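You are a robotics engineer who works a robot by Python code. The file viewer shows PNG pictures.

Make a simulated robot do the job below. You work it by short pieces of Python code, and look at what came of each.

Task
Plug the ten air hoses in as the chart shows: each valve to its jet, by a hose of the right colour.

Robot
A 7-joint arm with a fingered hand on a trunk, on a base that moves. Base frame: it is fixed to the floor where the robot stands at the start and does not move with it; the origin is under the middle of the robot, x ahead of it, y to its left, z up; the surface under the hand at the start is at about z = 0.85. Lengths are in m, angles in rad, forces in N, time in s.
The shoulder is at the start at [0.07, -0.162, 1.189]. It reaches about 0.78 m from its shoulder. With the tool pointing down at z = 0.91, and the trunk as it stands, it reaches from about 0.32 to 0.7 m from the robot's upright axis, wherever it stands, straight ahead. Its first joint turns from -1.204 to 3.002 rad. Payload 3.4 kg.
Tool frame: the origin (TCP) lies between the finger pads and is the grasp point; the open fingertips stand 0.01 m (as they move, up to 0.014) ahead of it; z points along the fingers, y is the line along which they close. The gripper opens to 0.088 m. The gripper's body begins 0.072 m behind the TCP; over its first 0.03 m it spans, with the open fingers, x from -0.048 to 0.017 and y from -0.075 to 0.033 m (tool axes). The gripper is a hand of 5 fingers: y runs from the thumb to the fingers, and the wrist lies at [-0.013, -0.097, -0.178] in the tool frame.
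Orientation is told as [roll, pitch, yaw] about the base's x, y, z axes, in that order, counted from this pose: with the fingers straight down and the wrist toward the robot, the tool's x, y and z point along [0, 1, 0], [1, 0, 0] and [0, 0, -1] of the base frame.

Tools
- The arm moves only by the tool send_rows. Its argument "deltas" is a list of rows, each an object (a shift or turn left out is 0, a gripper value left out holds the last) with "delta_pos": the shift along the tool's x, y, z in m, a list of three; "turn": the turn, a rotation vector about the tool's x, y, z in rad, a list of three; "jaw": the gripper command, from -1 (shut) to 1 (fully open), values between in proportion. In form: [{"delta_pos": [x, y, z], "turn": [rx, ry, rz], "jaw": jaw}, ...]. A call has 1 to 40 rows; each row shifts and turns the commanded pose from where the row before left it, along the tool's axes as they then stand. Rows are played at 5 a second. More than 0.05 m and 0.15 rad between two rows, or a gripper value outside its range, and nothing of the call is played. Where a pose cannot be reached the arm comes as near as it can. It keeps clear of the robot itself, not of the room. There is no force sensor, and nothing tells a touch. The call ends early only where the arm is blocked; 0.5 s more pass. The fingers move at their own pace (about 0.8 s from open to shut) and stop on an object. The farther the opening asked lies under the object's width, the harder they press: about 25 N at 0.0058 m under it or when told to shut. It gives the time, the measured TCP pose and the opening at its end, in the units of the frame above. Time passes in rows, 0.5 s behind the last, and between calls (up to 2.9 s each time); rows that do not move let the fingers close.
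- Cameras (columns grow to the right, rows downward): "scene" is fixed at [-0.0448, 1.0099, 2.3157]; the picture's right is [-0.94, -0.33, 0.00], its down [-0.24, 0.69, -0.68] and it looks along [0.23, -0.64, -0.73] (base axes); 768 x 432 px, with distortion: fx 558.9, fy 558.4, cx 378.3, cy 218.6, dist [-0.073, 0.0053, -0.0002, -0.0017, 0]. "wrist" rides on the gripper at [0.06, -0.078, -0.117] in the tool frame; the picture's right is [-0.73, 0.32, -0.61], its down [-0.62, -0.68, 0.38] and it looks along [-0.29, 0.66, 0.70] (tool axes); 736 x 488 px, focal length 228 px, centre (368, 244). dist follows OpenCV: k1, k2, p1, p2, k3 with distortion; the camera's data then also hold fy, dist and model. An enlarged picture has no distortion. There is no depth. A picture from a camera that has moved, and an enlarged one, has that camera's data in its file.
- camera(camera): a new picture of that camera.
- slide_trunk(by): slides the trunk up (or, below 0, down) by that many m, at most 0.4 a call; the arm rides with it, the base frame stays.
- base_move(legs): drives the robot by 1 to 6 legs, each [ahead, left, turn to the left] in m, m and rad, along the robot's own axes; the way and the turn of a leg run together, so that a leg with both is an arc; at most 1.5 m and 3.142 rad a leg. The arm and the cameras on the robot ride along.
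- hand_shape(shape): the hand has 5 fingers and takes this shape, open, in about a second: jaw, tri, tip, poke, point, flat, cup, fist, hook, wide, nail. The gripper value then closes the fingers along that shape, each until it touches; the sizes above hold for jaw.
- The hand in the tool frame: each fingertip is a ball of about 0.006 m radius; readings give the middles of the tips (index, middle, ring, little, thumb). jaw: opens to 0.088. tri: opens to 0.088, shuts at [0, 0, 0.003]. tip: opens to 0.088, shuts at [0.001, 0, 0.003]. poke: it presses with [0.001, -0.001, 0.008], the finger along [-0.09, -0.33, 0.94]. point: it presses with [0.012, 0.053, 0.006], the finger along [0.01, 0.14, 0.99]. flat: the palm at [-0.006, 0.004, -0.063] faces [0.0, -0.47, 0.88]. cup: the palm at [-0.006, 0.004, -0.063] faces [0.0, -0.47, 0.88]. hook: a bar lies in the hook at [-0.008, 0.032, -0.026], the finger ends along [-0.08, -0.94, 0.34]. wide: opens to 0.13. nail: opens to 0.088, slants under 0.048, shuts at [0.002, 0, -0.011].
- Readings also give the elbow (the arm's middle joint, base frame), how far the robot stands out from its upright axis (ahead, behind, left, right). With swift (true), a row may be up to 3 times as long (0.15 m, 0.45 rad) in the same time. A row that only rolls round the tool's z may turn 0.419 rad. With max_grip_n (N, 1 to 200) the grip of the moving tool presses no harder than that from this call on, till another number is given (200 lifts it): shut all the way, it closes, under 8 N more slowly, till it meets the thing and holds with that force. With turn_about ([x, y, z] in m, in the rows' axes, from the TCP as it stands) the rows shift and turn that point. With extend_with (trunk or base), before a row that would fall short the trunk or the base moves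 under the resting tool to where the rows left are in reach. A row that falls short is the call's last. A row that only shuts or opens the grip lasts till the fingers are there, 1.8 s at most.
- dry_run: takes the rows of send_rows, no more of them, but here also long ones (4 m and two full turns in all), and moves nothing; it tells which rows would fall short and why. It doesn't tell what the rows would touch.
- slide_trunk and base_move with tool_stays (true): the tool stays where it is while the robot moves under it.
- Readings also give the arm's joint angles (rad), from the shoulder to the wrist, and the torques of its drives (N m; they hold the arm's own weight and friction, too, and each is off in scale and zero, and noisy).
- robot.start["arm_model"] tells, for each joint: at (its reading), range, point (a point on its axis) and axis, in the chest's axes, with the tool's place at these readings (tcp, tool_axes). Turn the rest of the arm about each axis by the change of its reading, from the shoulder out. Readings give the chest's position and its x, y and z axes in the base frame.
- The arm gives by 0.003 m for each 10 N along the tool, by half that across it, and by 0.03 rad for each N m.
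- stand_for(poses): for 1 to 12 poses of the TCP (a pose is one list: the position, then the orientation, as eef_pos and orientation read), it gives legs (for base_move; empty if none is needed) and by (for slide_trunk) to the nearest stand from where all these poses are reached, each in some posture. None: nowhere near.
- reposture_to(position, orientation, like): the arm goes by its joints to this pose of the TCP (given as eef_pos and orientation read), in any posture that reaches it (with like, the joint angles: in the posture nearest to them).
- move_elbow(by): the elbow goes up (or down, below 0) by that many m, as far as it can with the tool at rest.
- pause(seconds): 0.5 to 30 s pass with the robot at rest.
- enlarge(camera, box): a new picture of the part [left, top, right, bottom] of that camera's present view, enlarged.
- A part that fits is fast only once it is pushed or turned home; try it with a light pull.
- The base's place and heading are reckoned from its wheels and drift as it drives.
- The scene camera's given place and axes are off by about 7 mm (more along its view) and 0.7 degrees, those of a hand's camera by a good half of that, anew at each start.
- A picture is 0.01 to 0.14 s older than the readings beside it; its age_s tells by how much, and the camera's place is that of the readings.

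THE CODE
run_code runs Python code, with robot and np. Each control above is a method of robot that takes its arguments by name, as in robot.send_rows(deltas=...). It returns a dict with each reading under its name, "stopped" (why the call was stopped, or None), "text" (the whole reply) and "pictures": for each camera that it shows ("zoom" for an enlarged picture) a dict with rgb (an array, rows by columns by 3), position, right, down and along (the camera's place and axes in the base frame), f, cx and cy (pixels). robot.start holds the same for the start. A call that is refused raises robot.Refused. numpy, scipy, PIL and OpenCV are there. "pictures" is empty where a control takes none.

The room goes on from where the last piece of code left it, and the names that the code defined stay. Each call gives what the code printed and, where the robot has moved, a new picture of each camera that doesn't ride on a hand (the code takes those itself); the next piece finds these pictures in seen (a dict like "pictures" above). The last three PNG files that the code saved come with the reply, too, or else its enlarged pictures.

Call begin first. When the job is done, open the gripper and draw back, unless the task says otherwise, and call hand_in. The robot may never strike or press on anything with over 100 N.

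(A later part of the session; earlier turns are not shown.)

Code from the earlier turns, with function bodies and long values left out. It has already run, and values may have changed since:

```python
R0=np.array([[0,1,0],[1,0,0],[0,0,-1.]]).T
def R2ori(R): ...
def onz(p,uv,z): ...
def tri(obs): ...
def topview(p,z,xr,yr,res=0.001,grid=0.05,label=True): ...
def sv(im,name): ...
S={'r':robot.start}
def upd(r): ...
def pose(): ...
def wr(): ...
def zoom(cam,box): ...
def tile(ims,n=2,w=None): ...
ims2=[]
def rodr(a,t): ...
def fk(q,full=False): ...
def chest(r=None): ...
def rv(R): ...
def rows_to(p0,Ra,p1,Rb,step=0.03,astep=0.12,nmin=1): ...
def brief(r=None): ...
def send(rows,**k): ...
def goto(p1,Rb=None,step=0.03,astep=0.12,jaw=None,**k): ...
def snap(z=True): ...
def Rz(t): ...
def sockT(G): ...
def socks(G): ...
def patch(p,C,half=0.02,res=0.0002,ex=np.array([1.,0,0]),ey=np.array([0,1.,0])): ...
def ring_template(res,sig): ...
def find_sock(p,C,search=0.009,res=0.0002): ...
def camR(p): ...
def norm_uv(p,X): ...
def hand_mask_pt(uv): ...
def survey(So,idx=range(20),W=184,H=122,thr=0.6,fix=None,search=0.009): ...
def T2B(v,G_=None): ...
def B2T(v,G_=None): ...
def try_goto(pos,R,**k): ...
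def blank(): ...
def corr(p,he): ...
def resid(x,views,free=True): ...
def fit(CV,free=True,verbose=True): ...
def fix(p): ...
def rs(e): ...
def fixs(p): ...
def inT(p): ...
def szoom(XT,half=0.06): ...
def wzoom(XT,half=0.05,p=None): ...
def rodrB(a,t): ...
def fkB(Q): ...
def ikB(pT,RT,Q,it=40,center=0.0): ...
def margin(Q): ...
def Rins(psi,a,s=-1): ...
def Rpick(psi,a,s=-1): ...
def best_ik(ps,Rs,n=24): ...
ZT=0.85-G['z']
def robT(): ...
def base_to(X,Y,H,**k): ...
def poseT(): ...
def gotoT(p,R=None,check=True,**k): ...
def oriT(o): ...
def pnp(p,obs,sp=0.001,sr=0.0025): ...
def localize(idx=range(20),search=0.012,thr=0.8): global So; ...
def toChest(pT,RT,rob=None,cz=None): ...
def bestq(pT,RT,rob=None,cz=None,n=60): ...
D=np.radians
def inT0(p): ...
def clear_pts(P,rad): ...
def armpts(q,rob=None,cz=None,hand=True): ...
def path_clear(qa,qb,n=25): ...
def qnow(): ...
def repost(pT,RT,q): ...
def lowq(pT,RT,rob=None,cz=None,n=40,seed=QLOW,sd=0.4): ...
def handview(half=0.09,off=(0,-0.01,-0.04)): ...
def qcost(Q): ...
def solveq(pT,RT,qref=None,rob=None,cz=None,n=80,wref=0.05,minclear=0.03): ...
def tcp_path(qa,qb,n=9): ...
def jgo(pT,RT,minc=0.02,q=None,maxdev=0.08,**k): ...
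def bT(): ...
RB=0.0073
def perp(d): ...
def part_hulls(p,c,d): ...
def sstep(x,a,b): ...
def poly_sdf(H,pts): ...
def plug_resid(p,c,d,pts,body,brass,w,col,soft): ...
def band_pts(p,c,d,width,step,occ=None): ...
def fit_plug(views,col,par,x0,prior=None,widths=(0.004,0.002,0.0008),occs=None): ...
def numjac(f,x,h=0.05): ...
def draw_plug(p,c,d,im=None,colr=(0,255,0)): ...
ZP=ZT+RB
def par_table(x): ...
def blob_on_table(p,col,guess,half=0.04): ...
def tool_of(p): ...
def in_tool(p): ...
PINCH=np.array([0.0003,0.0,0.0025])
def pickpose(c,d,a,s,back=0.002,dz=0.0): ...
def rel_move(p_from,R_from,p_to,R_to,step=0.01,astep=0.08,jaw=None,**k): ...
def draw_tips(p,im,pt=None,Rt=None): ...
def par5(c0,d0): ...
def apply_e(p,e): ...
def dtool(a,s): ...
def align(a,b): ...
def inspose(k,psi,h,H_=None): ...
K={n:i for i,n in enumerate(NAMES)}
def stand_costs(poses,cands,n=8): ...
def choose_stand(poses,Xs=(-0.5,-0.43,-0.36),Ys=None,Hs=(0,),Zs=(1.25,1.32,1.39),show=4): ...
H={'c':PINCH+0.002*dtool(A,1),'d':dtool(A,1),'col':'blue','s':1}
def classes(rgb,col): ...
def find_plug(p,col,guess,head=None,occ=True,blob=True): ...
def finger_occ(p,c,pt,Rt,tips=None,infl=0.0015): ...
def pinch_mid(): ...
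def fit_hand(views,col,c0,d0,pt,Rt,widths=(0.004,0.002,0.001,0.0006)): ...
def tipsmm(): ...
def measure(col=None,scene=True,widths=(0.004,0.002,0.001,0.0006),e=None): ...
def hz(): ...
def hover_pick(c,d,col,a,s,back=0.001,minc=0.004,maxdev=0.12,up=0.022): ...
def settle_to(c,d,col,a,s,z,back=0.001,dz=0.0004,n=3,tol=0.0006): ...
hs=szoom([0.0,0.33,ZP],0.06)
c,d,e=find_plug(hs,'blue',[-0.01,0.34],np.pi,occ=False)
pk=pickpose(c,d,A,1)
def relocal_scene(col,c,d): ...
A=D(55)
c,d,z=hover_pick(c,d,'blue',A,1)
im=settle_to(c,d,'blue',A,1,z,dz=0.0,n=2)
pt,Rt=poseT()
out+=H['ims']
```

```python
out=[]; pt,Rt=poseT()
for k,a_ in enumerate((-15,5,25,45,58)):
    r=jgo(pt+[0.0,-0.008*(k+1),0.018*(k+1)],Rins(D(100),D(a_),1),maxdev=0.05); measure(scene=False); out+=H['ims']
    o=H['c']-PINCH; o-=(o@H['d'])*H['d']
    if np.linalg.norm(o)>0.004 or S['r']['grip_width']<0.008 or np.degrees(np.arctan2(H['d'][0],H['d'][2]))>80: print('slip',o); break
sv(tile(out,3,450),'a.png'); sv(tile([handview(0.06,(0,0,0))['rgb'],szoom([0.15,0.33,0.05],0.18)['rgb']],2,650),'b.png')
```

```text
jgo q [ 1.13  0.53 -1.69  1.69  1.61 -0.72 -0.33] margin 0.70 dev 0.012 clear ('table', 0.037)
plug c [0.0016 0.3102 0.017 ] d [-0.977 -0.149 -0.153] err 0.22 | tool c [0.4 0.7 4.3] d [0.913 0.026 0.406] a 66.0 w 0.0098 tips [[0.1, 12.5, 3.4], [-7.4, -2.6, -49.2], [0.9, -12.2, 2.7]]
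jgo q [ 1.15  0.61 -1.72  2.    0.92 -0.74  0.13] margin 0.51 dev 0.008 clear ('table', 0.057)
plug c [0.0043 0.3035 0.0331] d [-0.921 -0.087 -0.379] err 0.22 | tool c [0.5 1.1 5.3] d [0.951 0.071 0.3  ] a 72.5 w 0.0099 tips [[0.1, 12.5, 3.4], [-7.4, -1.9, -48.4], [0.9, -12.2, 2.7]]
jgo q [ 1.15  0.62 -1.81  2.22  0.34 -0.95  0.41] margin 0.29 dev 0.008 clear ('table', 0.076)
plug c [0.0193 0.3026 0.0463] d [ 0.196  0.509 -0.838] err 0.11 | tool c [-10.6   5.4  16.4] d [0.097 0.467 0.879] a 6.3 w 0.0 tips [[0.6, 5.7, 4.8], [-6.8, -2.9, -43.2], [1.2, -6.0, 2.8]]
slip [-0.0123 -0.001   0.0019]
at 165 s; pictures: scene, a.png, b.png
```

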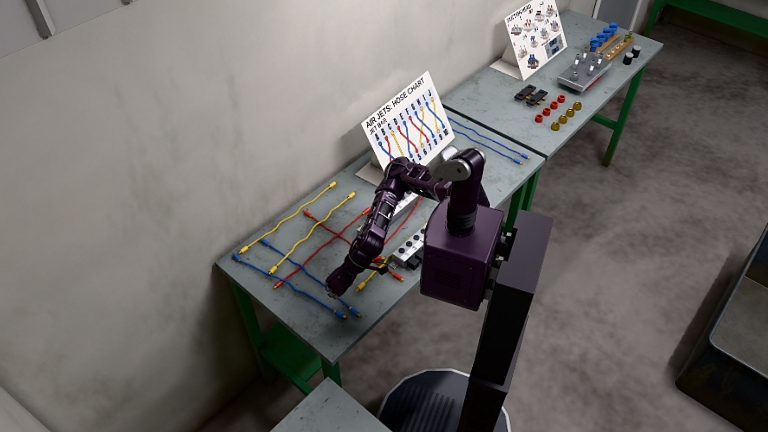

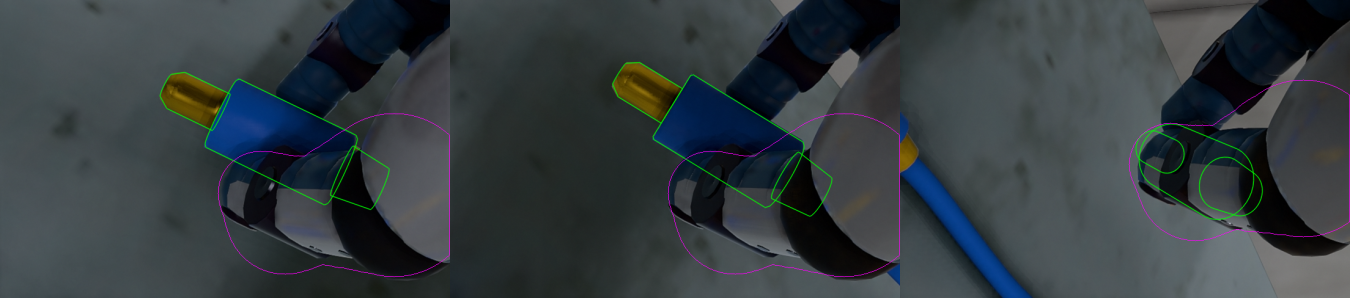

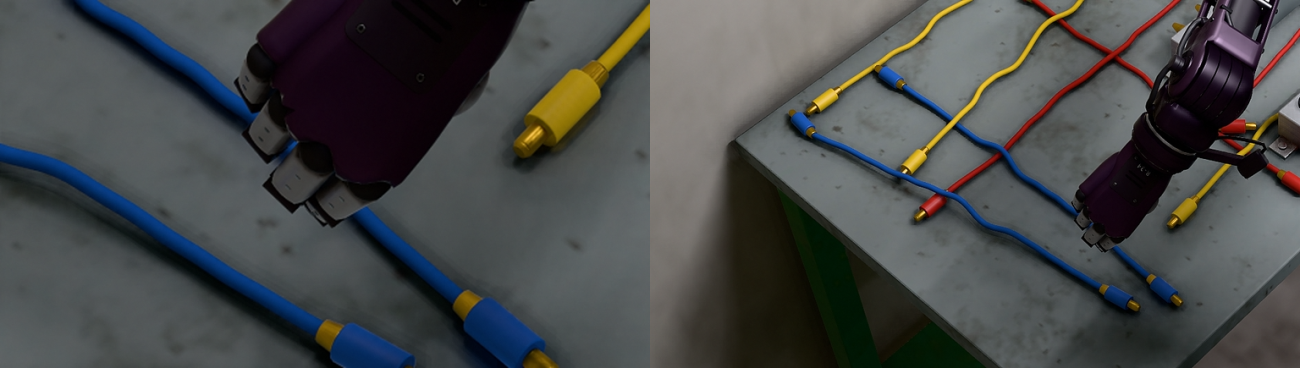

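```python
r=send([{'jaw':-0.3}],max_grip_n=8)
r=jgo([0.03,0.22,0.12],Rins(D(80),D(0),1))
hs=szoom([0.0,0.30,ZP],0.09); c,d,e=find_plug(hs,'blue',[0.0,0.31],np.pi,occ=False); print(c,d,e)
A=D(75)
choose_stand([pickpose(c,d,A,1),pickpose(np.array([-0.135,0.32,ZP]),np.array([-1,0,0.]),A,1),pickpose(np.array([-0.135,0.32,ZP]),np.array([-1,0,0.]),D(55),1),(np.array([-0.1,0.3,0.05]),Rins(D(90),D(55),1))],Xs=(-0.55,-0.5,-0.45,-0.40),Ys=(0.04,0.14),Hs=(0,20,35),Zs=(1.25,1.3,1.35))
sv(tile([draw_plug(hs,c,d),topview(hs,ZT,(-0.15,0.1),(0.1,0.45),0.0006,0.02)],2,650),'a.png')
```

```text
jgo q [ 1.35  0.94 -1.72  2.28  0.99 -0.81  0.46] margin 0.23 dev 0.011 clear ('table', 0.094)
[-0.0035  0.2943 -0.0381] [-0.9864 -0.1647  0.    ] 0.29324814131246724
here [ 0.48  0.44  0.3  20.  ] [(1.25, [0.33, 0.63, 0.33, 20.0]), (1.3, [0.46, 0.42, 0.31, 20.0]), (1.35, [0.33, 0.26, 0.34, 20.0])]
[-0.5   0.14  0.61  1.35] [1.11 0.18 0.51 1.24]
[-0.55  0.14  0.61  1.3 ] [2.89 0.22 0.55 1.48]
[-0.55  0.14  0.61  1.25] [0.86 0.49 0.57 3.38]
[-0.4   0.14  0.61  1.35] [ 0.37  0.17  0.23 20.  ]
at 168 s; pictures: scene, a.png
```

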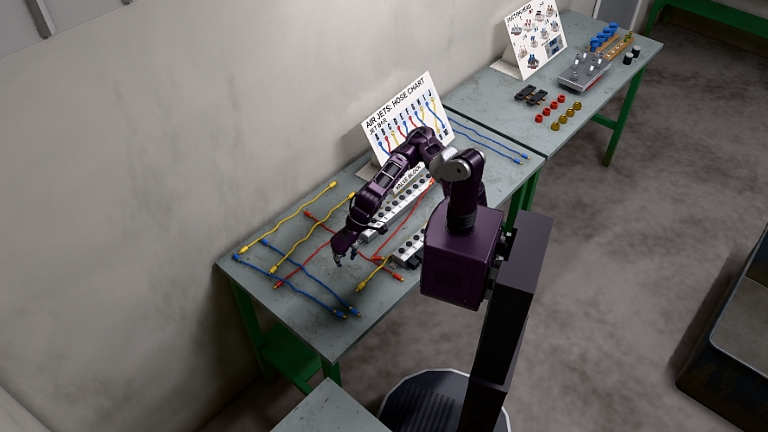

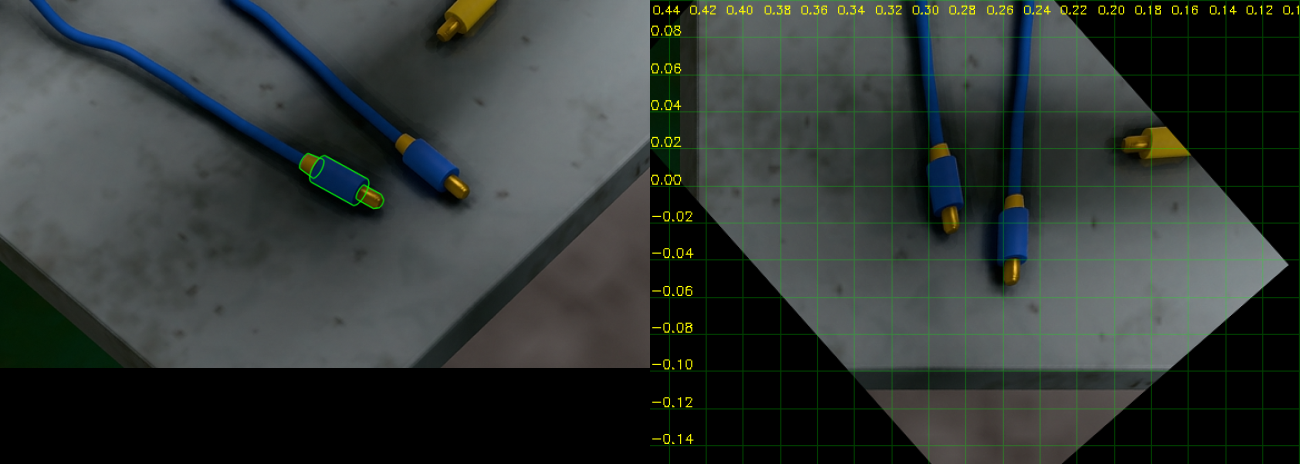

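```python
c,d,z=hover_pick(c,d,'blue',A,1)
im=settle_to(c,d,'blue',A,1,z,dz=0.0005,n=1)
r=send([{'jaw':-1},{}],max_grip_n=7); print(r['grip_width'])
pt,Rt=poseT(); r=gotoT(pt+[0,0,0.004])
pg,Rg=pickpose(np.array([-0.124,0.30,ZP+0.002]),np.array([-1.,0,0]),A,1)
r=gotoT(pg,Rg,step=0.015); bT(); measure(scene=False)
r=gotoT(pg+[0,0,-0.005],Rg); r=send([{'jaw':-0.3},{},{}]); z=hz(); h=szoom([-0.124,0.30,ZP],0.04)
sv(tile([im,z['rgb'],h['rgb']],3,500),'a.png')
```

```text
jgo q [ 1.02  0.58 -1.65  1.65  1.59 -0.71 -0.43] margin 0.71 dev 0.008 clear ('table', 0.022)
plug [-0.0051  0.2959 -0.0381] [-0.987 -0.162  0.   ] 0.16
seen off by [ 0.  -0.7 -0.8] plug z err -1.2 fit 0.21 [[-0.6, 21.4, 3.3], [-7.3, -3.1, -40.5], [-0.1, -22.4, 2.3]]
0.0123
t 175.9 T [-0.1237  0.3009 -0.0345] ori [ 0.265 -0.004  1.572] w 0.0123 q [ 0.71  0.54 -1.6   1.99  0.74 -0.78  0.36] cz 1.2892 
plug c [-0.1261  0.2958 -0.0337] d [-0.998  0.05  -0.049] err 0.47 | tool c [ 2.7 -4.5  1. ] d [0.95  0.049 0.309] a 72.0 w 0.0123 tips [[0.7, 9.8, 3.4], [-6.2, -2.7, -44.1], [-0.1, -15.5, 1.9]]
at 180 s; pictures: scene, a.png
```

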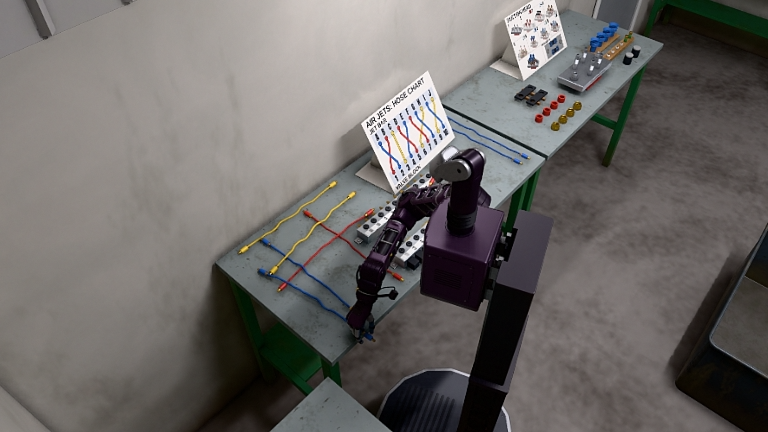

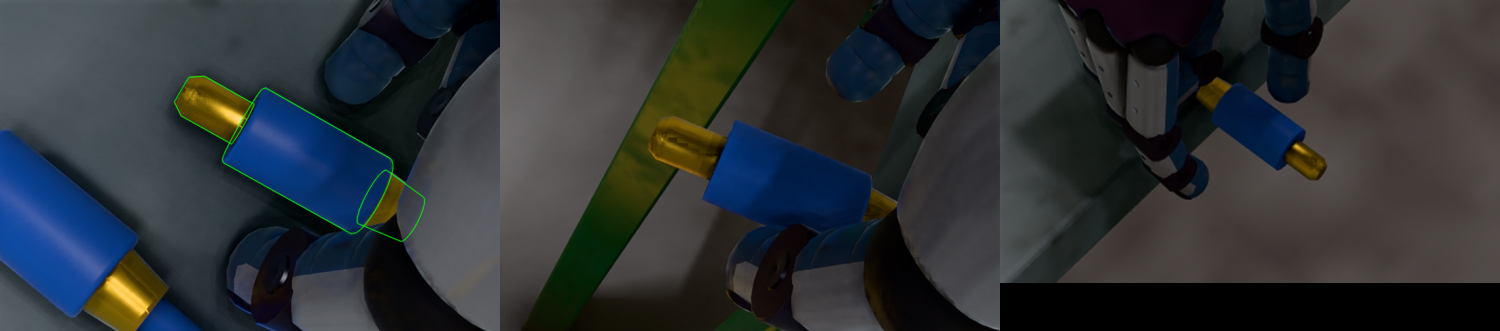

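```python
def fit_free(col,c0,d0,scene=True,widths=(0.005,0.003,0.0015,0.0008),wide=0.03,pw=0.02):
    z=wzoom(c0,wide); pt,Rt=tool_of(z); vs=[z]+([szoom(c0,0.035)] if scene else []); par=par5(np.array(c0,float),np.array(d0,float)/np.linalg.norm(d0))
    x,e=fit_plug(vs,col,par,np.zeros(5),lambda x:np.r_[x[:3]*pw,x[3:]*pw],widths,[finger_occ(v,c0,pt,Rt) for v in vs]); c,d=par(x)
    print('free plug',c.round(4),d.round(3),'fit %.2f'%e)
    return c,d,z,[draw_plug(v,c,d) for v in vs]
def grasppose(c,d,a,s,back=0.001,deep=0.0,ydir=None):
    y=np.cross([0,0,1.],d)*(-s) if ydir is None else np.array(ydir,float); y=y-(y@d)*d; y/=np.linalg.norm(y)
    dt=dtool(a,s); yt=np.array([0,1.,0]); R=np.c_[d,y,np.cross(d,y)]@np.c_[dt,yt,np.cross(dt,yt)].T
    nt=np.array([-s*np.cos(a),0,np.sin(a)])
    ct=PINCH+back*dt-deep*nt
    return c-R@ct,R,ct
def offs():
    d=H['d']; s=H['s']; n=np.cross(d,[0,1.,0])*s; n/=np.linalg.norm(n); o=H['c']-PINCH
    return 'out %.1f along %.1f'%(1000*o@n,1000*o@d)
print(grasppose(np.zeros(3),np.array([-1.,0,0]),D(55),1)[1]-Rpick(D(90),D(55),1))
c,d,z,ims=fit_free('blue',[-0.126,0.297,ZP-0.006],[-1,0,-0.15])
def servo_grasp(c,d,z,col,a,s,back,deep,n=3,tol=0.0007,ydir=None,scene=False):
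    for i in range(n):
        pg,Rg,ct=grasppose(c,d,a,s,back,deep,ydir); pt,Rt=tool_of(z)
        err=Rt.T@(c-pt)-ct; ang=np.linalg.norm(rv(Rt.T@Rg)); print(' off',(err*1000).round(1),'ang %.2f'%ang)
        if i>0 and np.abs(err).max()<tol and ang<0.08: break
        if i>0 and ang<0.08: Rg=Rt; pg=c-Rg@ct
        r=rel_move(pt,Rt,pg,Rg,step=0.006)
        c,d,z,ims=fit_free(col,c,d,scene=scene,widths=(0.003,0.0015,0.0008))
    pt,Rt=tool_of(z); H.update(col=col,s=s,c=Rt.T@(c-pt),d=Rt.T@d); print(offs())
    return ims
out=ims+servo_grasp(c,d,z,'blue',D(50),1,0.001,0.003); bT()
r=send([{'jaw':-1},{},{}],max_grip_n=11); measure(scene=False); print(offs()); out+=H['ims']
sv(tile(out,2,600),'a.png')
```

```text
[[ 0. -0. -0.]
 [-0.  0. -0.]
 [ 0.  0.  0.]]
free plug [-0.1214  0.2922 -0.042 ] [-0.993 -0.075 -0.093] fit 0.39
 off [-1.7 -6.6  4.3] ang 0.35
free plug [-0.1229  0.2944 -0.0453] [-0.991 -0.091 -0.093] fit 0.24
 off [-2.1  2.5  3.1] ang 0.01
free plug [-0.124   0.2922 -0.0465] [-0.989 -0.14  -0.038] fit 0.23
 off [ 0.3 -0.8 -0.1] ang 0.09
free plug [-0.1228  0.2977 -0.0524] [-0.92   0.065 -0.385] fit 0.20
out 3.9 along 3.5
t 184.1 T [-0.1205  0.2955 -0.0471] ori [0.655 0.004 1.706] w 0.0296 q [ 0.81  0.47 -1.64  1.61  1.74 -0.72 -0.38] cz 1.2899 
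plug c [-0.1163  0.2913 -0.0448] d [-0.564  0.429 -0.705] err 0.53 | tool c [-1.3 -3.8 -2.8] d [-0.033  0.506  0.862] a 2.2 w 0.0003 tips [[2.1, 3.9, 4.3], [-6.6, -3.9, -41.3], [0.1, -2.8, 2.9]]
out 1.8 along -6.5
at 187 s; pictures: scene, a.png
```

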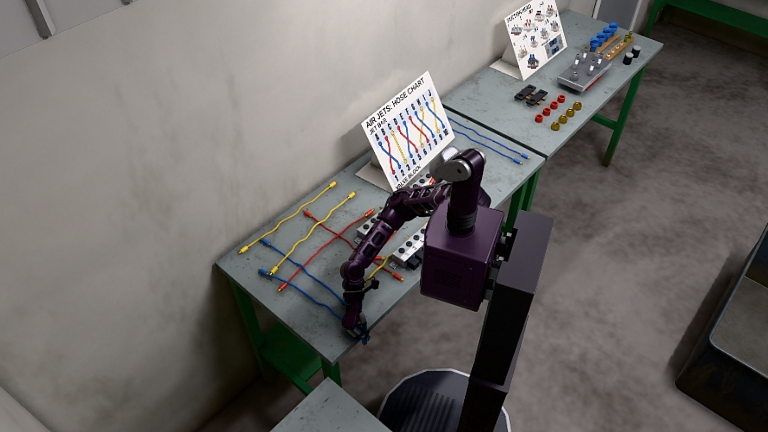

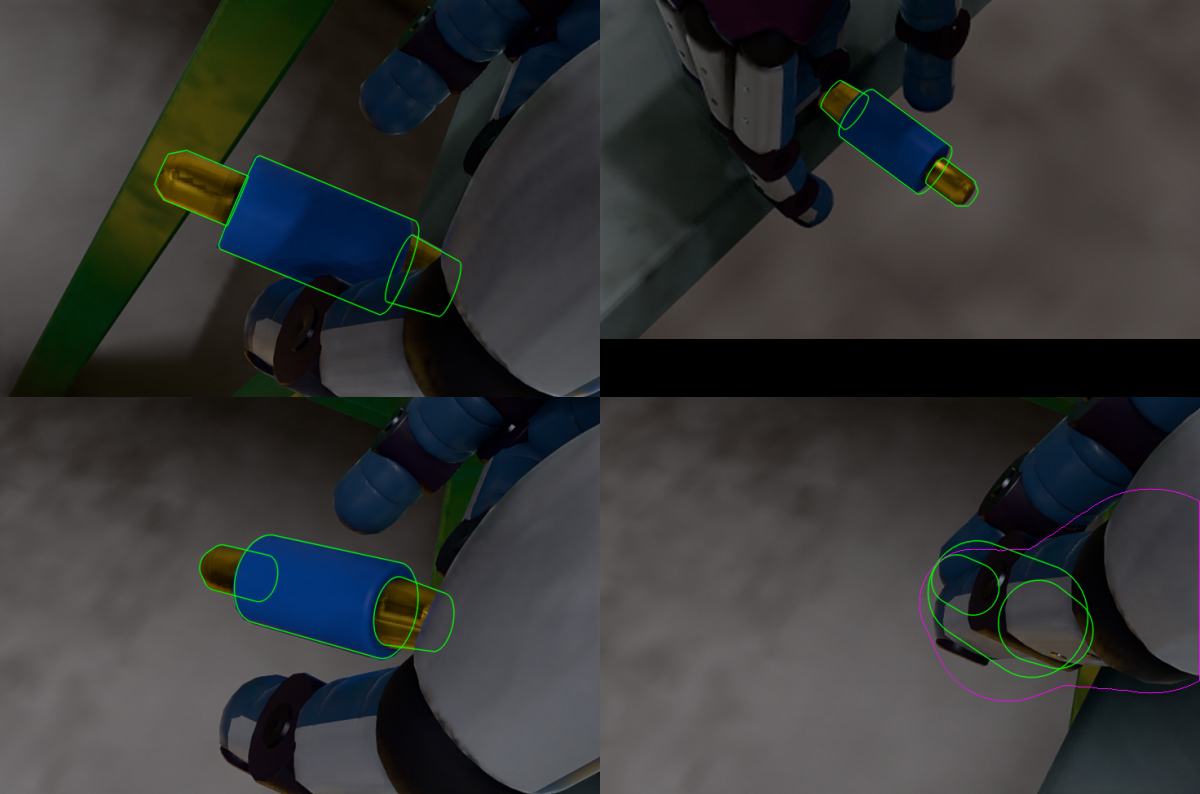

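```python
h0=szoom([-0.12,0.295,ZP],0.05)
r=send([{'jaw':-0.3}]); pt,Rt=poseT(); r=gotoT(pt+[0,0,0.03])
z=wzoom([-0.12,0.295,ZP],0.045); h=szoom([-0.12,0.295,ZP],0.05)
sv(tile([h0['rgb'],z['rgb'],h['rgb']],3,520),'a.png')
```

```text
at 190 s; pictures: scene, a.png
```

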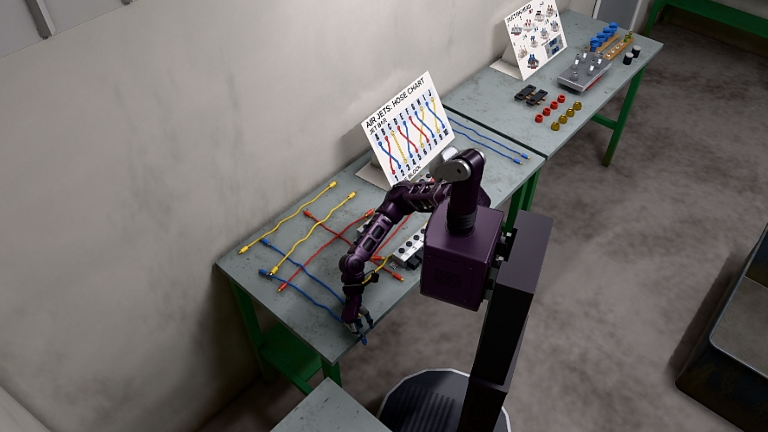

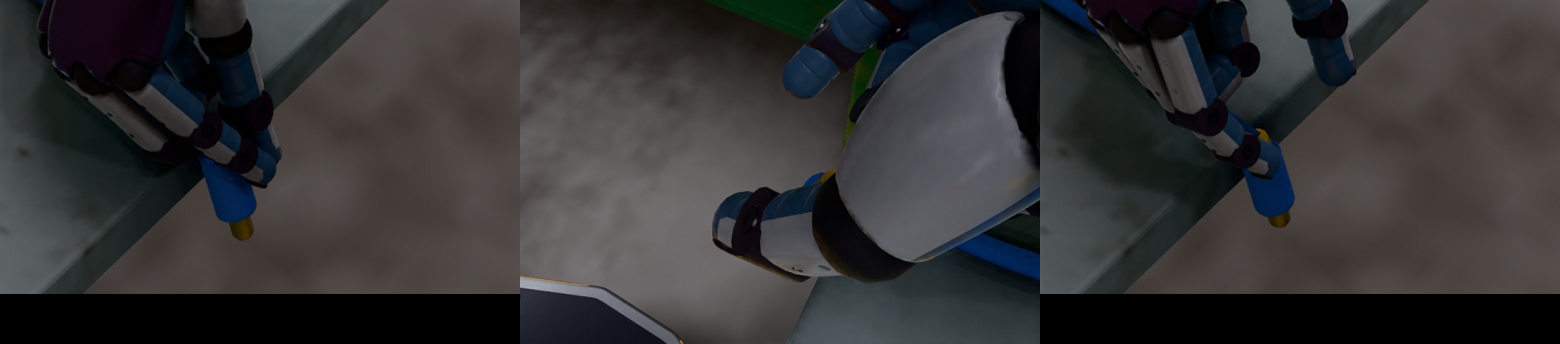

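```python
r=jgo([-0.09,0.22,0.04],Rz(D(80))@R0)
c,d,z,ims=fit_free('blue',[-0.112,0.295,ZP-0.018],[-0.45,0.1,-0.88],wide=0.04)
r=upd(robot.pause(seconds=10))
c,d,z,ims2=fit_free('blue',c,d,wide=0.04)
sv(tile(ims+ims2,2,650),'a.png')
```

```text
jgo q [ 0.94  0.81 -1.8   2.47  0.3  -1.04  0.83] margin 0.04 dev 0.042 clear ('table', 0.016)
Traceback (most recent call last):
  File "code54", line 2, in <module>
    r=jgo([-0.09,0.22,0.04],Rz(D(80))@R0)
  File "code25", line 26, in jgo
    if min(pc.values())<minc or dev>maxdev: raise RuntimeError('path: %s dev %.3f'%(pc,dev))
                                            ^^^^^^^^^^^^^^^^^^^^^^^^^^^^^^^^^^^^^^^^^^^^^^^^
RuntimeError: path: {'table': 0.016, 'valve': 0.134, 'jet': 0.163, 'wall': 0.391, 'ltable': 0.135, 'chart': 0.263} dev 0.042
at 190 s; pictures: none, as the robot has not moved
```

```python
pt,Rt=poseT(); r=gotoT(pt+[0.0,-0.035,0.035])
c,d,z,ims=fit_free('blue',[-0.112,0.295,ZP-0.018],[-0.45,0.1,-0.88],wide=0.04)
r=upd(robot.pause(seconds=10))
c,d,z,ims2=fit_free('blue',c,d,wide=0.04)
sv(tile(ims+ims2,2,650),'a.png')
```

```text
free plug [-0.1057  0.2977 -0.0702] [-0.211 -0.006 -0.978] fit 0.26
free plug [-0.1017  0.2938 -0.0796] [-0.214 -0.002 -0.977] fit 0.26
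at 201 s; pictures: scene, a.png
```

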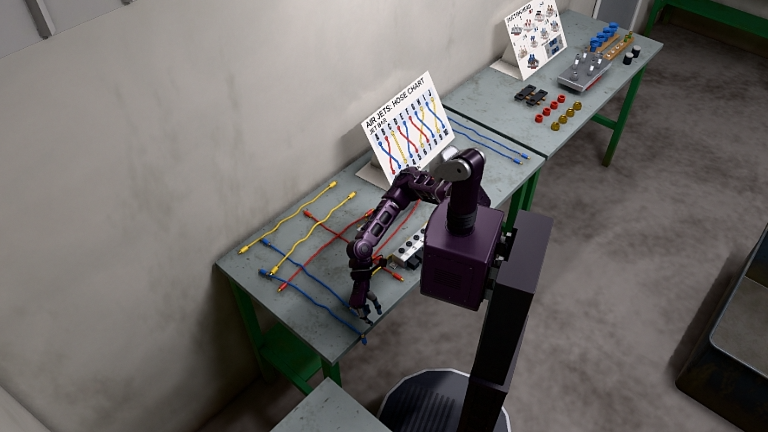

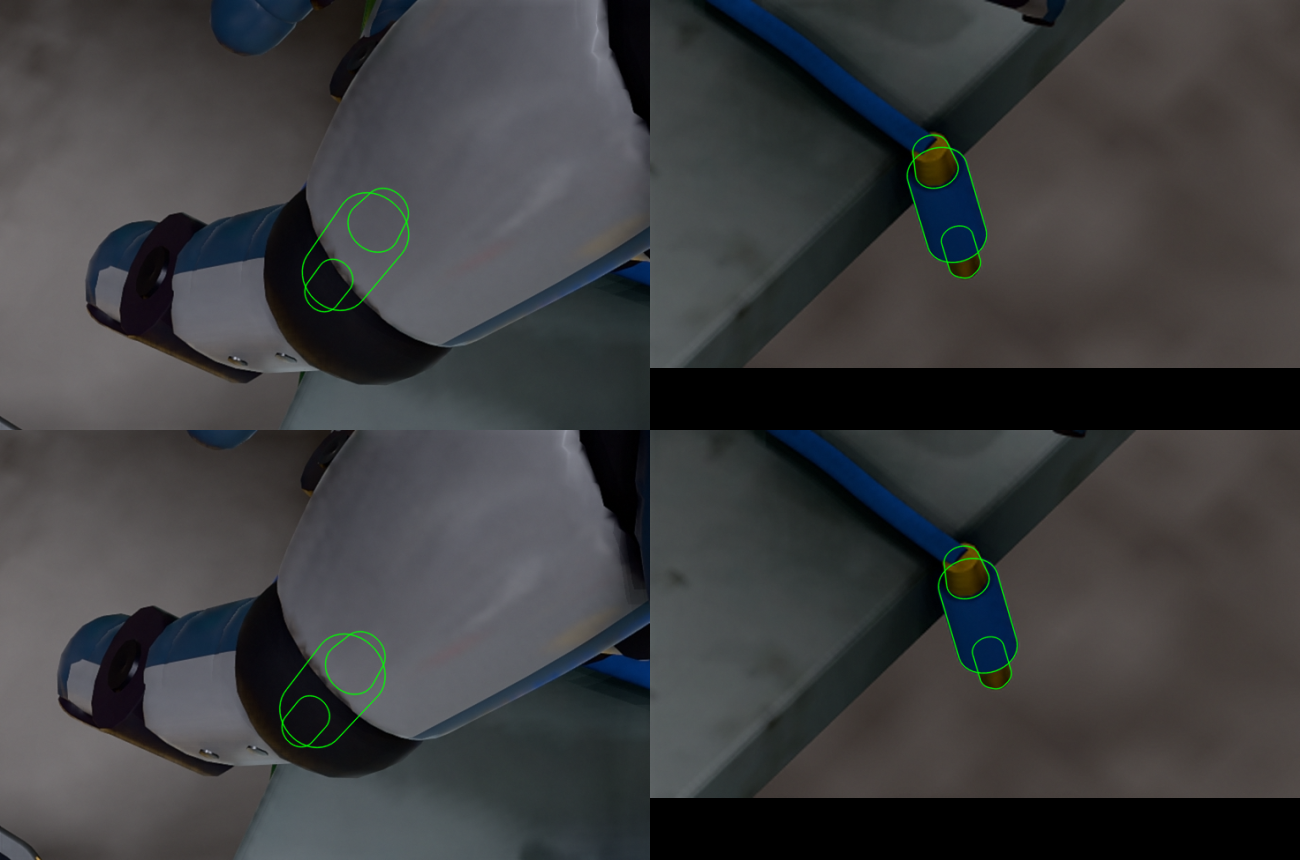

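```python
r=jgo([0.0,0.22,0.10],Rz(D(80))@R0)
r=jgo([0.20,0.25,0.07],Rpick(D(85),D(60),-1)); bT()
z=wzoom([0.27,0.31,ZP],0.05); h=szoom([0.27,0.31,ZP],0.07)
sv(tile([z['rgb'],topview(h,ZP,(0.16,0.38),(0.16,0.44),0.0005,0.02)],2),'a.png')
```

```text
jgo q [ 1.26  0.92 -1.73  2.36  0.8  -0.86  0.59] margin 0.15 dev 0.018 clear ('table', 0.056)
jgo q [ 1.2   0.75 -1.64  1.78  0.61 -0.69  0.13] margin 0.73 dev 0.010 clear ('table', 0.107)
t 204.2 T [0.2001 0.2499 0.0692] ori [-0.517  0.002  1.488] w 0.0282 q [ 1.25  0.74 -1.7   1.78  0.61 -0.67  0.17] cz 1.2896
at 204 s; pictures: scene, a.png
```

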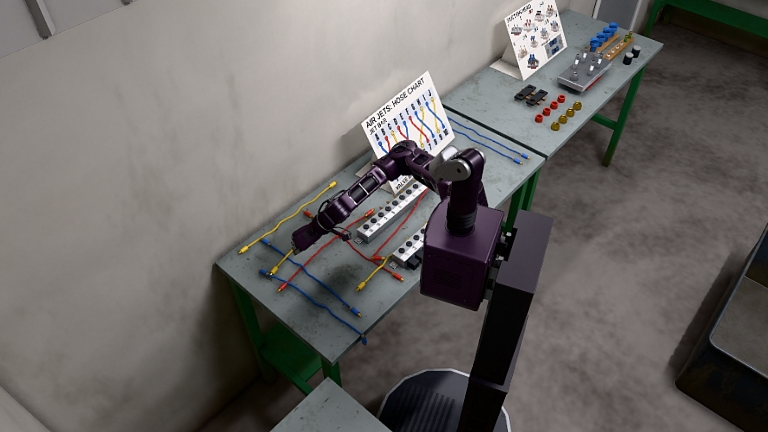

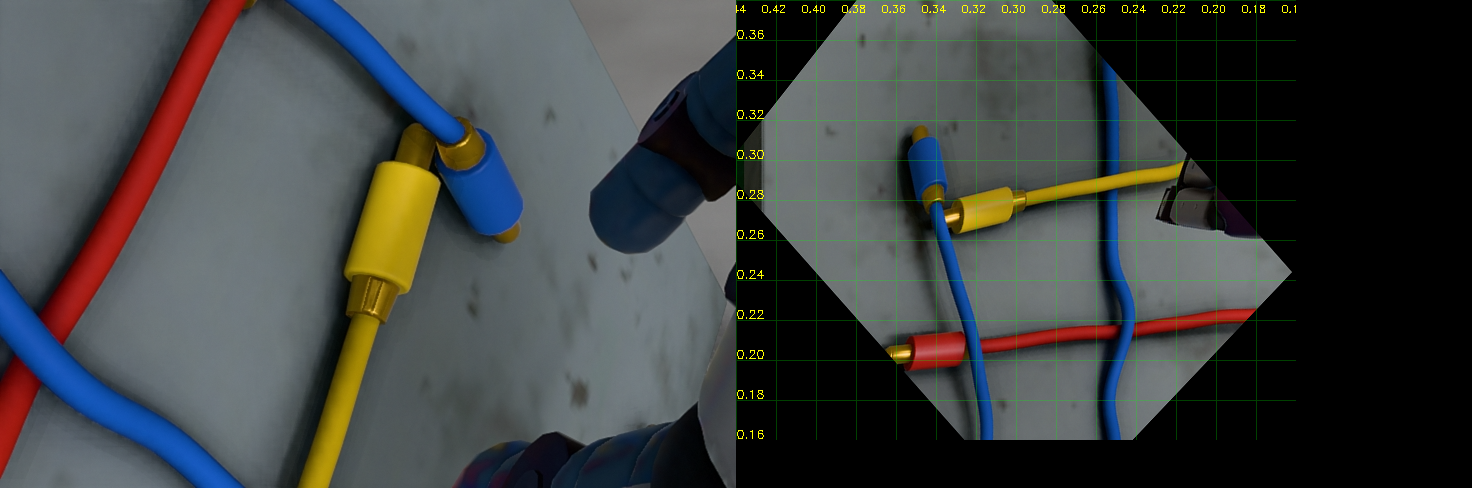

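```python
c,d,z,ims=fit_free('blue',[0.295,0.344,ZP+0.002],[0.98,0.15,-0.15],wide=0.04)
A=D(52); pg,Rg,ct=grasppose(c,d,A,-1); print(R2ori(Rg))
r=jgo(pg+[0,0,0.022],Rg,minc=0.004); bT()
c,d,z,ims2=fit_free('blue',c,d,scene=False); print('tip z',(c+0.023*d)[2]-ZT,'centre',c[2]-ZT)
sv(tile(ims+ims2,3,520),'a.png')
```

```text
free plug [ 0.293   0.3454 -0.036 ] [ 0.975  0.1   -0.198] fit 0.31
[-0.4638  0.      1.6734]
jgo q [ 1.18  0.13 -1.78  0.5  -0.9   0.45  1.58] margin 0.47 dev 0.078 clear ('table', 0.026)
t 207.2 T [ 0.2917  0.3457 -0.0113] ori [-0.464 -0.002  1.674] w 0.0282 q [ 1.2   0.13 -1.85  0.52 -0.82  0.42  1.57] cz 1.2905 
free plug [ 0.2942  0.3477 -0.0367] [ 0.977  0.095 -0.191] fit 0.24
tip z 0.004270229944350903 centre 0.008662682507471917
at 207 s; pictures: scene, a.png
```

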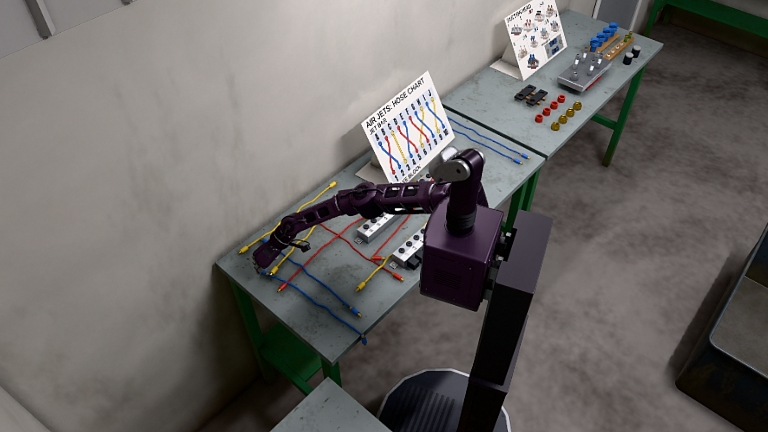

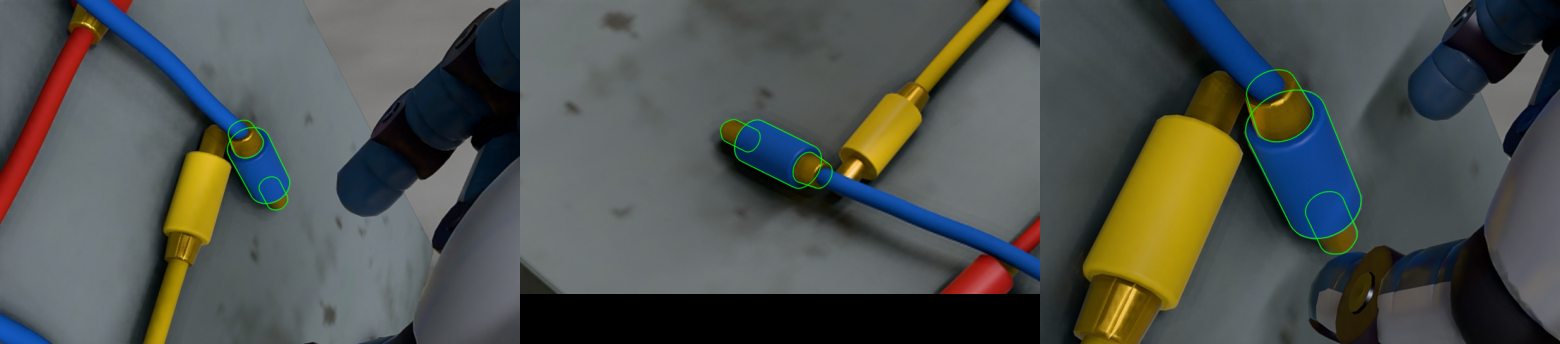

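```python
ims=servo_grasp(c,d,z,'blue',A,-1,0.001,0.0015,n=2); bT(); print(tipsmm())
o=H['c']-PINCH
assert np.linalg.norm(o)<0.004
r=send([{'jaw':-1},{},{}],max_grip_n=11); measure(scene=False); print(offs()); out=ims+H['ims']
pt,Rt=poseT(); r=gotoT(pt+[-0.005,0,0.04],step=0.006); measure(scene=False); print(offs()); out+=H['ims']
sv(tile(out,3,520),'a.png')
```

```text
off [ 9.8  4.6 23. ] ang 0.01
free plug [ 0.2957  0.3493 -0.0379] [ 0.977  0.088 -0.193] fit 0.33
 off [-0.8  3.4  8.3] ang 0.01
free plug [ 0.2934  0.3498 -0.0373] [ 0.978  0.083 -0.19 ] fit 0.35
out 3.5 along 6.6
t 209.1 T [ 0.2895  0.3475 -0.031 ] ori [-0.469  0.003  1.666] w 0.0282 q [ 1.1   0.   -1.65  0.24 -0.85  0.52  1.37] cz 1.2907 
[[-0.6, 21.6, 4.3], [-6.8, -3.5, -38.9], [0.5, -22.5, 3.4]]
Traceback (most recent call last):
  File "code58", line 4, in <module>
    assert np.linalg.norm(o)<0.004
           ^^^^^^^^^^^^^^^^^^^^^^^
AssertionError
at 209 s; pictures: scene, 393_zoom.png, 396_zoom.png
```

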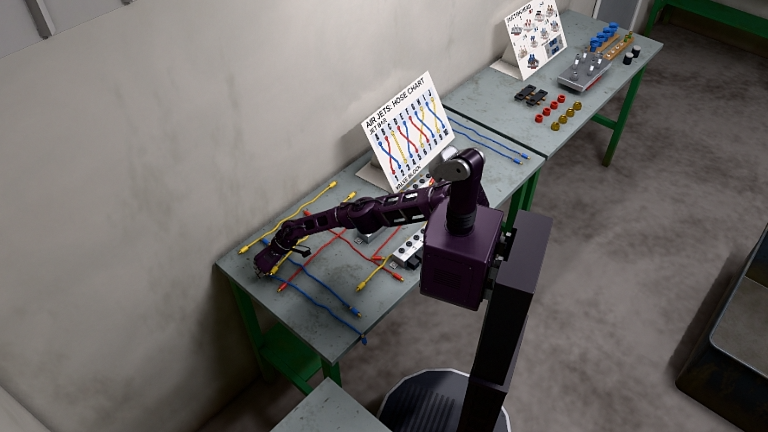

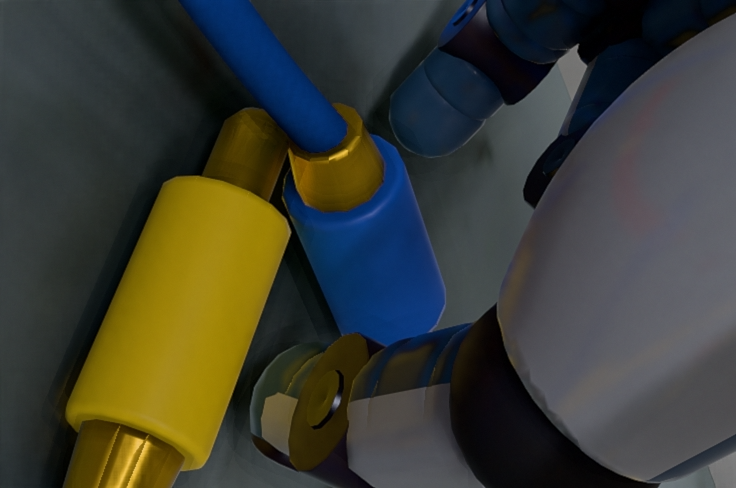

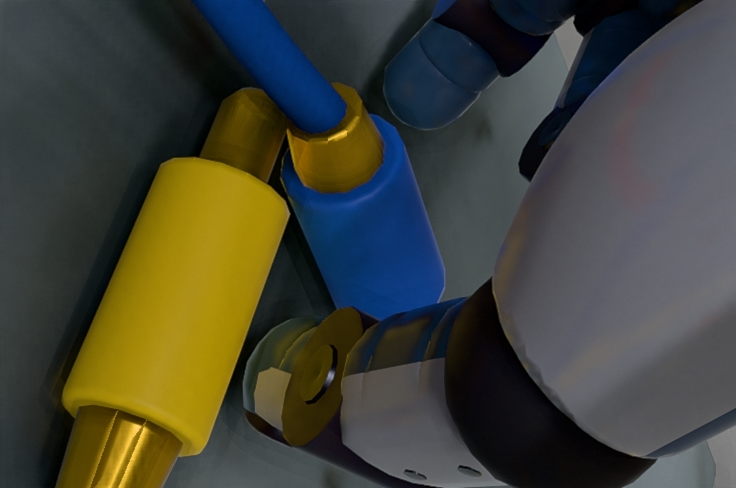

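```python
def lowest(c,d):
    cb=np.sqrt(max(0,1-d[2]**2))
    return min(c[2]+t*d[2]-r*cb for t,r in ((0.0128,RB),(-0.0128,RB),(0.0228,0.0039),(0.025,0.0024),(-0.021,0.0043)))
def fit_free(col,c0,d0,scene=True,widths=(0.005,0.003,0.0015,0.0008),wide=0.03,pw=0.02,floor=None):
    z=wzoom(c0,wide); pt,Rt=tool_of(z); vs=[z]+([szoom(c0,0.035)] if scene else []); par=par5(np.array(c0,float),np.array(d0,float)/np.linalg.norm(d0))
    def prior(x):
        r=np.r_[x[:3]*pw,x[3:]*pw]
        return r if floor is None else np.r_[r,(lowest(*par(x))-floor)/0.0007*1.0]
    x,e=fit_plug(vs,col,par,np.zeros(5),prior,widths,[finger_occ(v,c0,pt,Rt) for v in vs]); c,d=par(x)
    print('free plug',c.round(4),d.round(3),'fit %.2f'%e,'low %.1f'%((lowest(c,d)-ZT)*1000))
    return c,d,z,[draw_plug(v,c,d) for v in vs]
def servo_grasp(c,d,z,col,a,s,back,deep,n=3,tol=0.0007,ydir=None,scene=False,floor=None):
    ims=[]
    for i in range(n):
        pg,Rg,ct=grasppose(c,d,a,s,back,deep,ydir); pt,Rt=tool_of(z)
        err=Rt.T@(c-pt)-ct; ang=np.linalg.norm(rv(Rt.T@Rg)); print(' off',(err*1000).round(1),'ang %.2f'%ang)
        if i>0 and np.abs(err).max()<tol and ang<0.08: break
        if i>0 and ang<0.08: Rg=Rt; pg=c-Rg@ct
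        r=rel_move(pt,Rt,pg,Rg,step=0.006)
        c,d,z,ims=fit_free(col,c,d,scene=scene,widths=(0.003,0.0015,0.0008),floor=floor)
    pt,Rt=tool_of(z); H.update(col=col,s=s,c=Rt.T@(c-pt),d=Rt.T@d); print(offs(),'tcp z',round(pt[2],4))
    return ims
pt,Rt=poseT(); r=gotoT(pt+[-0.003,0,0.02]); r=upd(robot.slide_trunk(by=-0.07,tool_stays=True)); bT()
c,d,z,ims=fit_free('blue',[0.2942,0.3477,-0.036],d,scene=False,floor=ZT)
ims=servo_grasp(c,d,z,'blue',A,-1,0.0,0.0018,n=2,floor=ZT); bT(); print(tipsmm())
sv(ims[0],'a.png')
```

```text
t 211.5 T [ 0.2847  0.3462 -0.0082] ori [-0.469  0.003  1.666] w 0.0282 q [ 1.41  0.28 -1.98  0.94 -1.19  0.35  2.13] cz 1.2224 
free plug [ 0.2937  0.3477 -0.0362] [ 0.977  0.099 -0.19 ] fit 0.24 low -0.4
 off [ 5.7  2.4 27.5] ang 0.01
free plug [ 0.2947  0.3476 -0.0361] [ 0.972  0.115 -0.205] fit 0.35 low -0.5
 off [ 0.9 -0.5  0.2] ang 0.02
free plug [ 0.295   0.3476 -0.0362] [ 0.975  0.099 -0.199] fit 0.34 low -0.5
out -1.1 along -0.2 tcp z -0.035
t 213.3 T [ 0.2925  0.3507 -0.0354] ori [-0.475 -0.004  1.674] w 0.0314 q [ 1.29  0.22 -1.83  0.75 -1.12  0.41  1.9 ] cz 1.2224 
[[-0.5, 20.8, 3.3], [-6.8, -3.5, -38.9], [0.8, -22.2, 1.7]]
at 213 s; pictures: scene, a.png
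```

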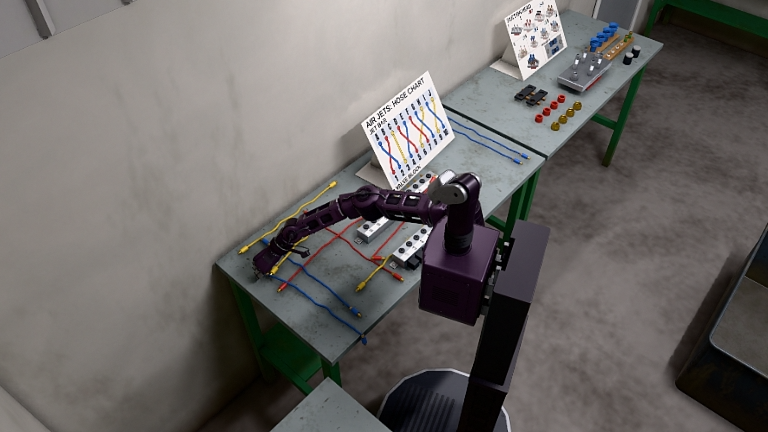

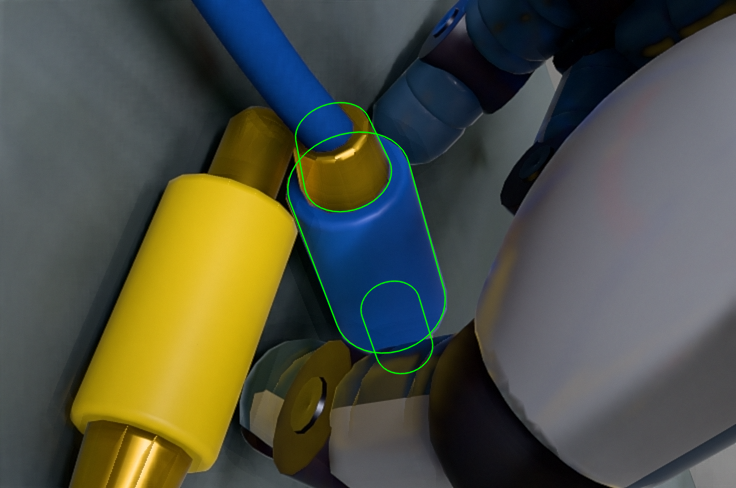

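```python
r=send([{'jaw':-1},{},{}],max_grip_n=11); measure(scene=False); print(offs()); out=list(H['ims'])
pt,Rt=poseT(); r=gotoT(pt+[-0.01,0,0.05],step=0.005); measure(scene=False); print(offs()); out+=H['ims']; bT()
sv(tile(out,2,600),'a.png')
choose_stand([inspose(K['A'],D(-35),0),inspose(K['A'],D(-35),0.1),(np.array([0.2,0.2,0.08]),Rpick(D(45),A,-1)),poseT()],Xs=(-0.45,-0.40,-0.35),Ys=(0.04,0.14),Hs=(-10,0,20),Zs=(1.22,1.28,1.34))
```

```text
plug c [ 0.2918  0.3501 -0.0371] d [ 0.976  0.123 -0.18 ] err 0.45 | tool c [1.1 1.2 2. ] d [-0.792  0.021  0.611] a 52.4 w 0.0032 tips [[-0.3, 10.9, 5.0], [-6.8, -3.5, -38.9], [0.6, -13.9, 3.3]]
out 0.1 along -0.9
plug c [0.2817 0.3459 0.0136] d [ 0.987  0.097 -0.127] err 0.37 | tool c [ 1.  -1.3  0.1] d [-0.824 -0.007  0.566] a 55.5 w 0.0049 tips [[0.7, 10.0, 4.6], [-6.8, -2.7, -47.5], [0.6, -13.9, 3.3]]
out -1.6 along -1.9
t 217.5 T [0.2832 0.3487 0.014 ] ori [-0.473 -0.004  1.675] w 0.0049 q [ 1.48  0.3  -2.02  1.02 -1.21  0.35  2.21] cz 1.222 
here [ 2.25 20.    3.1   0.39] [(1.22, [1.83, 4.32, 20.0, 0.37]), (1.28, [1.46, 20.0, 3.17, 0.53]), (1.34, [0.33, 20.0, 2.32, 2.09])]
[-0.35  0.14  0.35  1.28] [1.57 4.13 2.89 0.64]
[-0.4   0.14  0.35  1.22] [0.96 1.86 2.73 5.2 ]
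[-0.45  0.14  0.35  1.34] [ 0.12  0.46  0.54 20.  ]
[-0.35  0.14  0.    1.34] [ 0.45  0.8   1.42 20.  ]
at 217 s; pictures: scene, a.png
```

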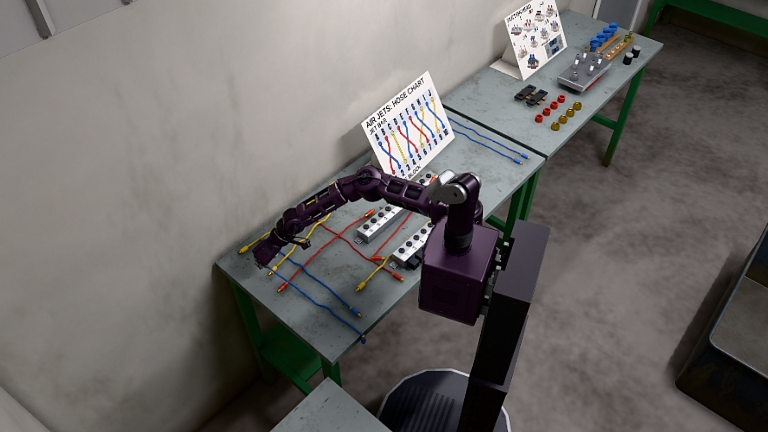

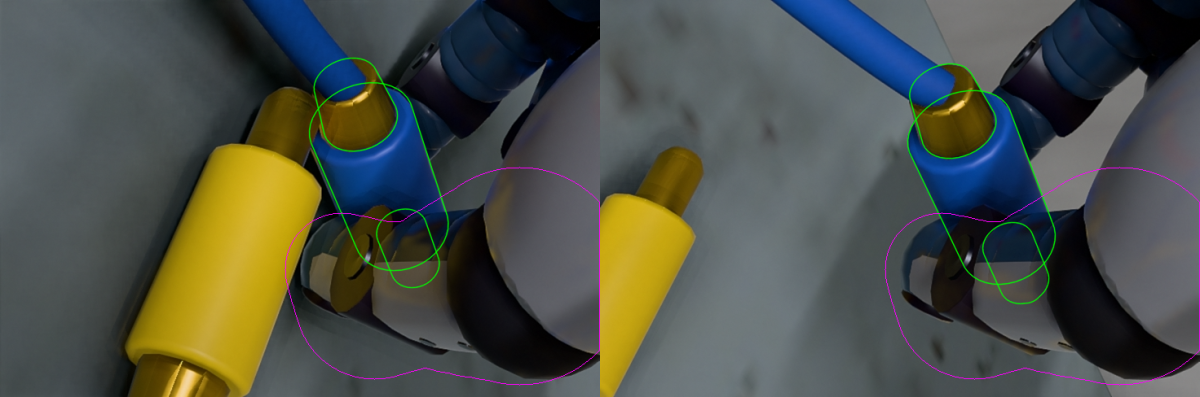

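```python
def held_ok():
    return S['r']['grip_width']>0.0012 or np.linalg.norm(np.array(S['r']['fingertips'][0])-S['r']['fingertips'][4])>0.017
r=upd(robot.slide_trunk(by=0.06)); out=[]
r=gotoT([0.22,0.27,0.08],Rins(D(60),D(5),-1),step=0.008,astep=0.035); bT(); measure(scene=False); print(offs()); out+=H['ims']
r=upd(robot.slide_trunk(by=0.05,tool_stays=True))
r=gotoT([0.17,0.17,0.08],Rins(D(20),D(35),-1),step=0.008,astep=0.035); bT(); measure(); print(offs()); out+=H['ims']
out.append(szoom([0.08,0.22,0.0],0.15)['rgb'])
sv(tile(out,2,600),'a.png')
```

```text
t 224.4 T [0.2176 0.2688 0.0817] ori [0.092 0.005 1.046] w 0.0053 q [ 1.8   0.42 -2.49  1.45 -0.94  0.18  3.03] cz 1.2804 
plug c [0.2042 0.2626 0.0966] d [ 0.632 -0.4   -0.664] err 0.56 | tool c [  8.3 -12.1 -14.1] d [-0.804 -0.027  0.594] a 53.6 w 0.0053 tips [[0.5, 10.0, 3.7], [-6.8, -2.7, -47.5], [0.1, -12.2, 2.9]]
out -8.6 along -15.9
t 231.4 T [0.1701 0.1701 0.0808] ori [ 0.61  -0.     0.352] w 0.0053 q [ 1.53  0.96 -2.28  1.8  -0.14 -0.22  2.52] cz 1.3193 
plug c [0.1692 0.1722 0.0839] d [ 0.192 -0.208 -0.959] err 0.54 | tool c [ 3.7  0.2 -1.3] d [-0.762  0.109  0.638] a 50.1 w 0.0053 tips [[0.5, 10.0, 3.7], [-6.8, -2.7, -47.5], [0.1, -12.2, 2.9]]
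out -0.7 along -5.0
at 232 s; pictures: scene, a.png
```

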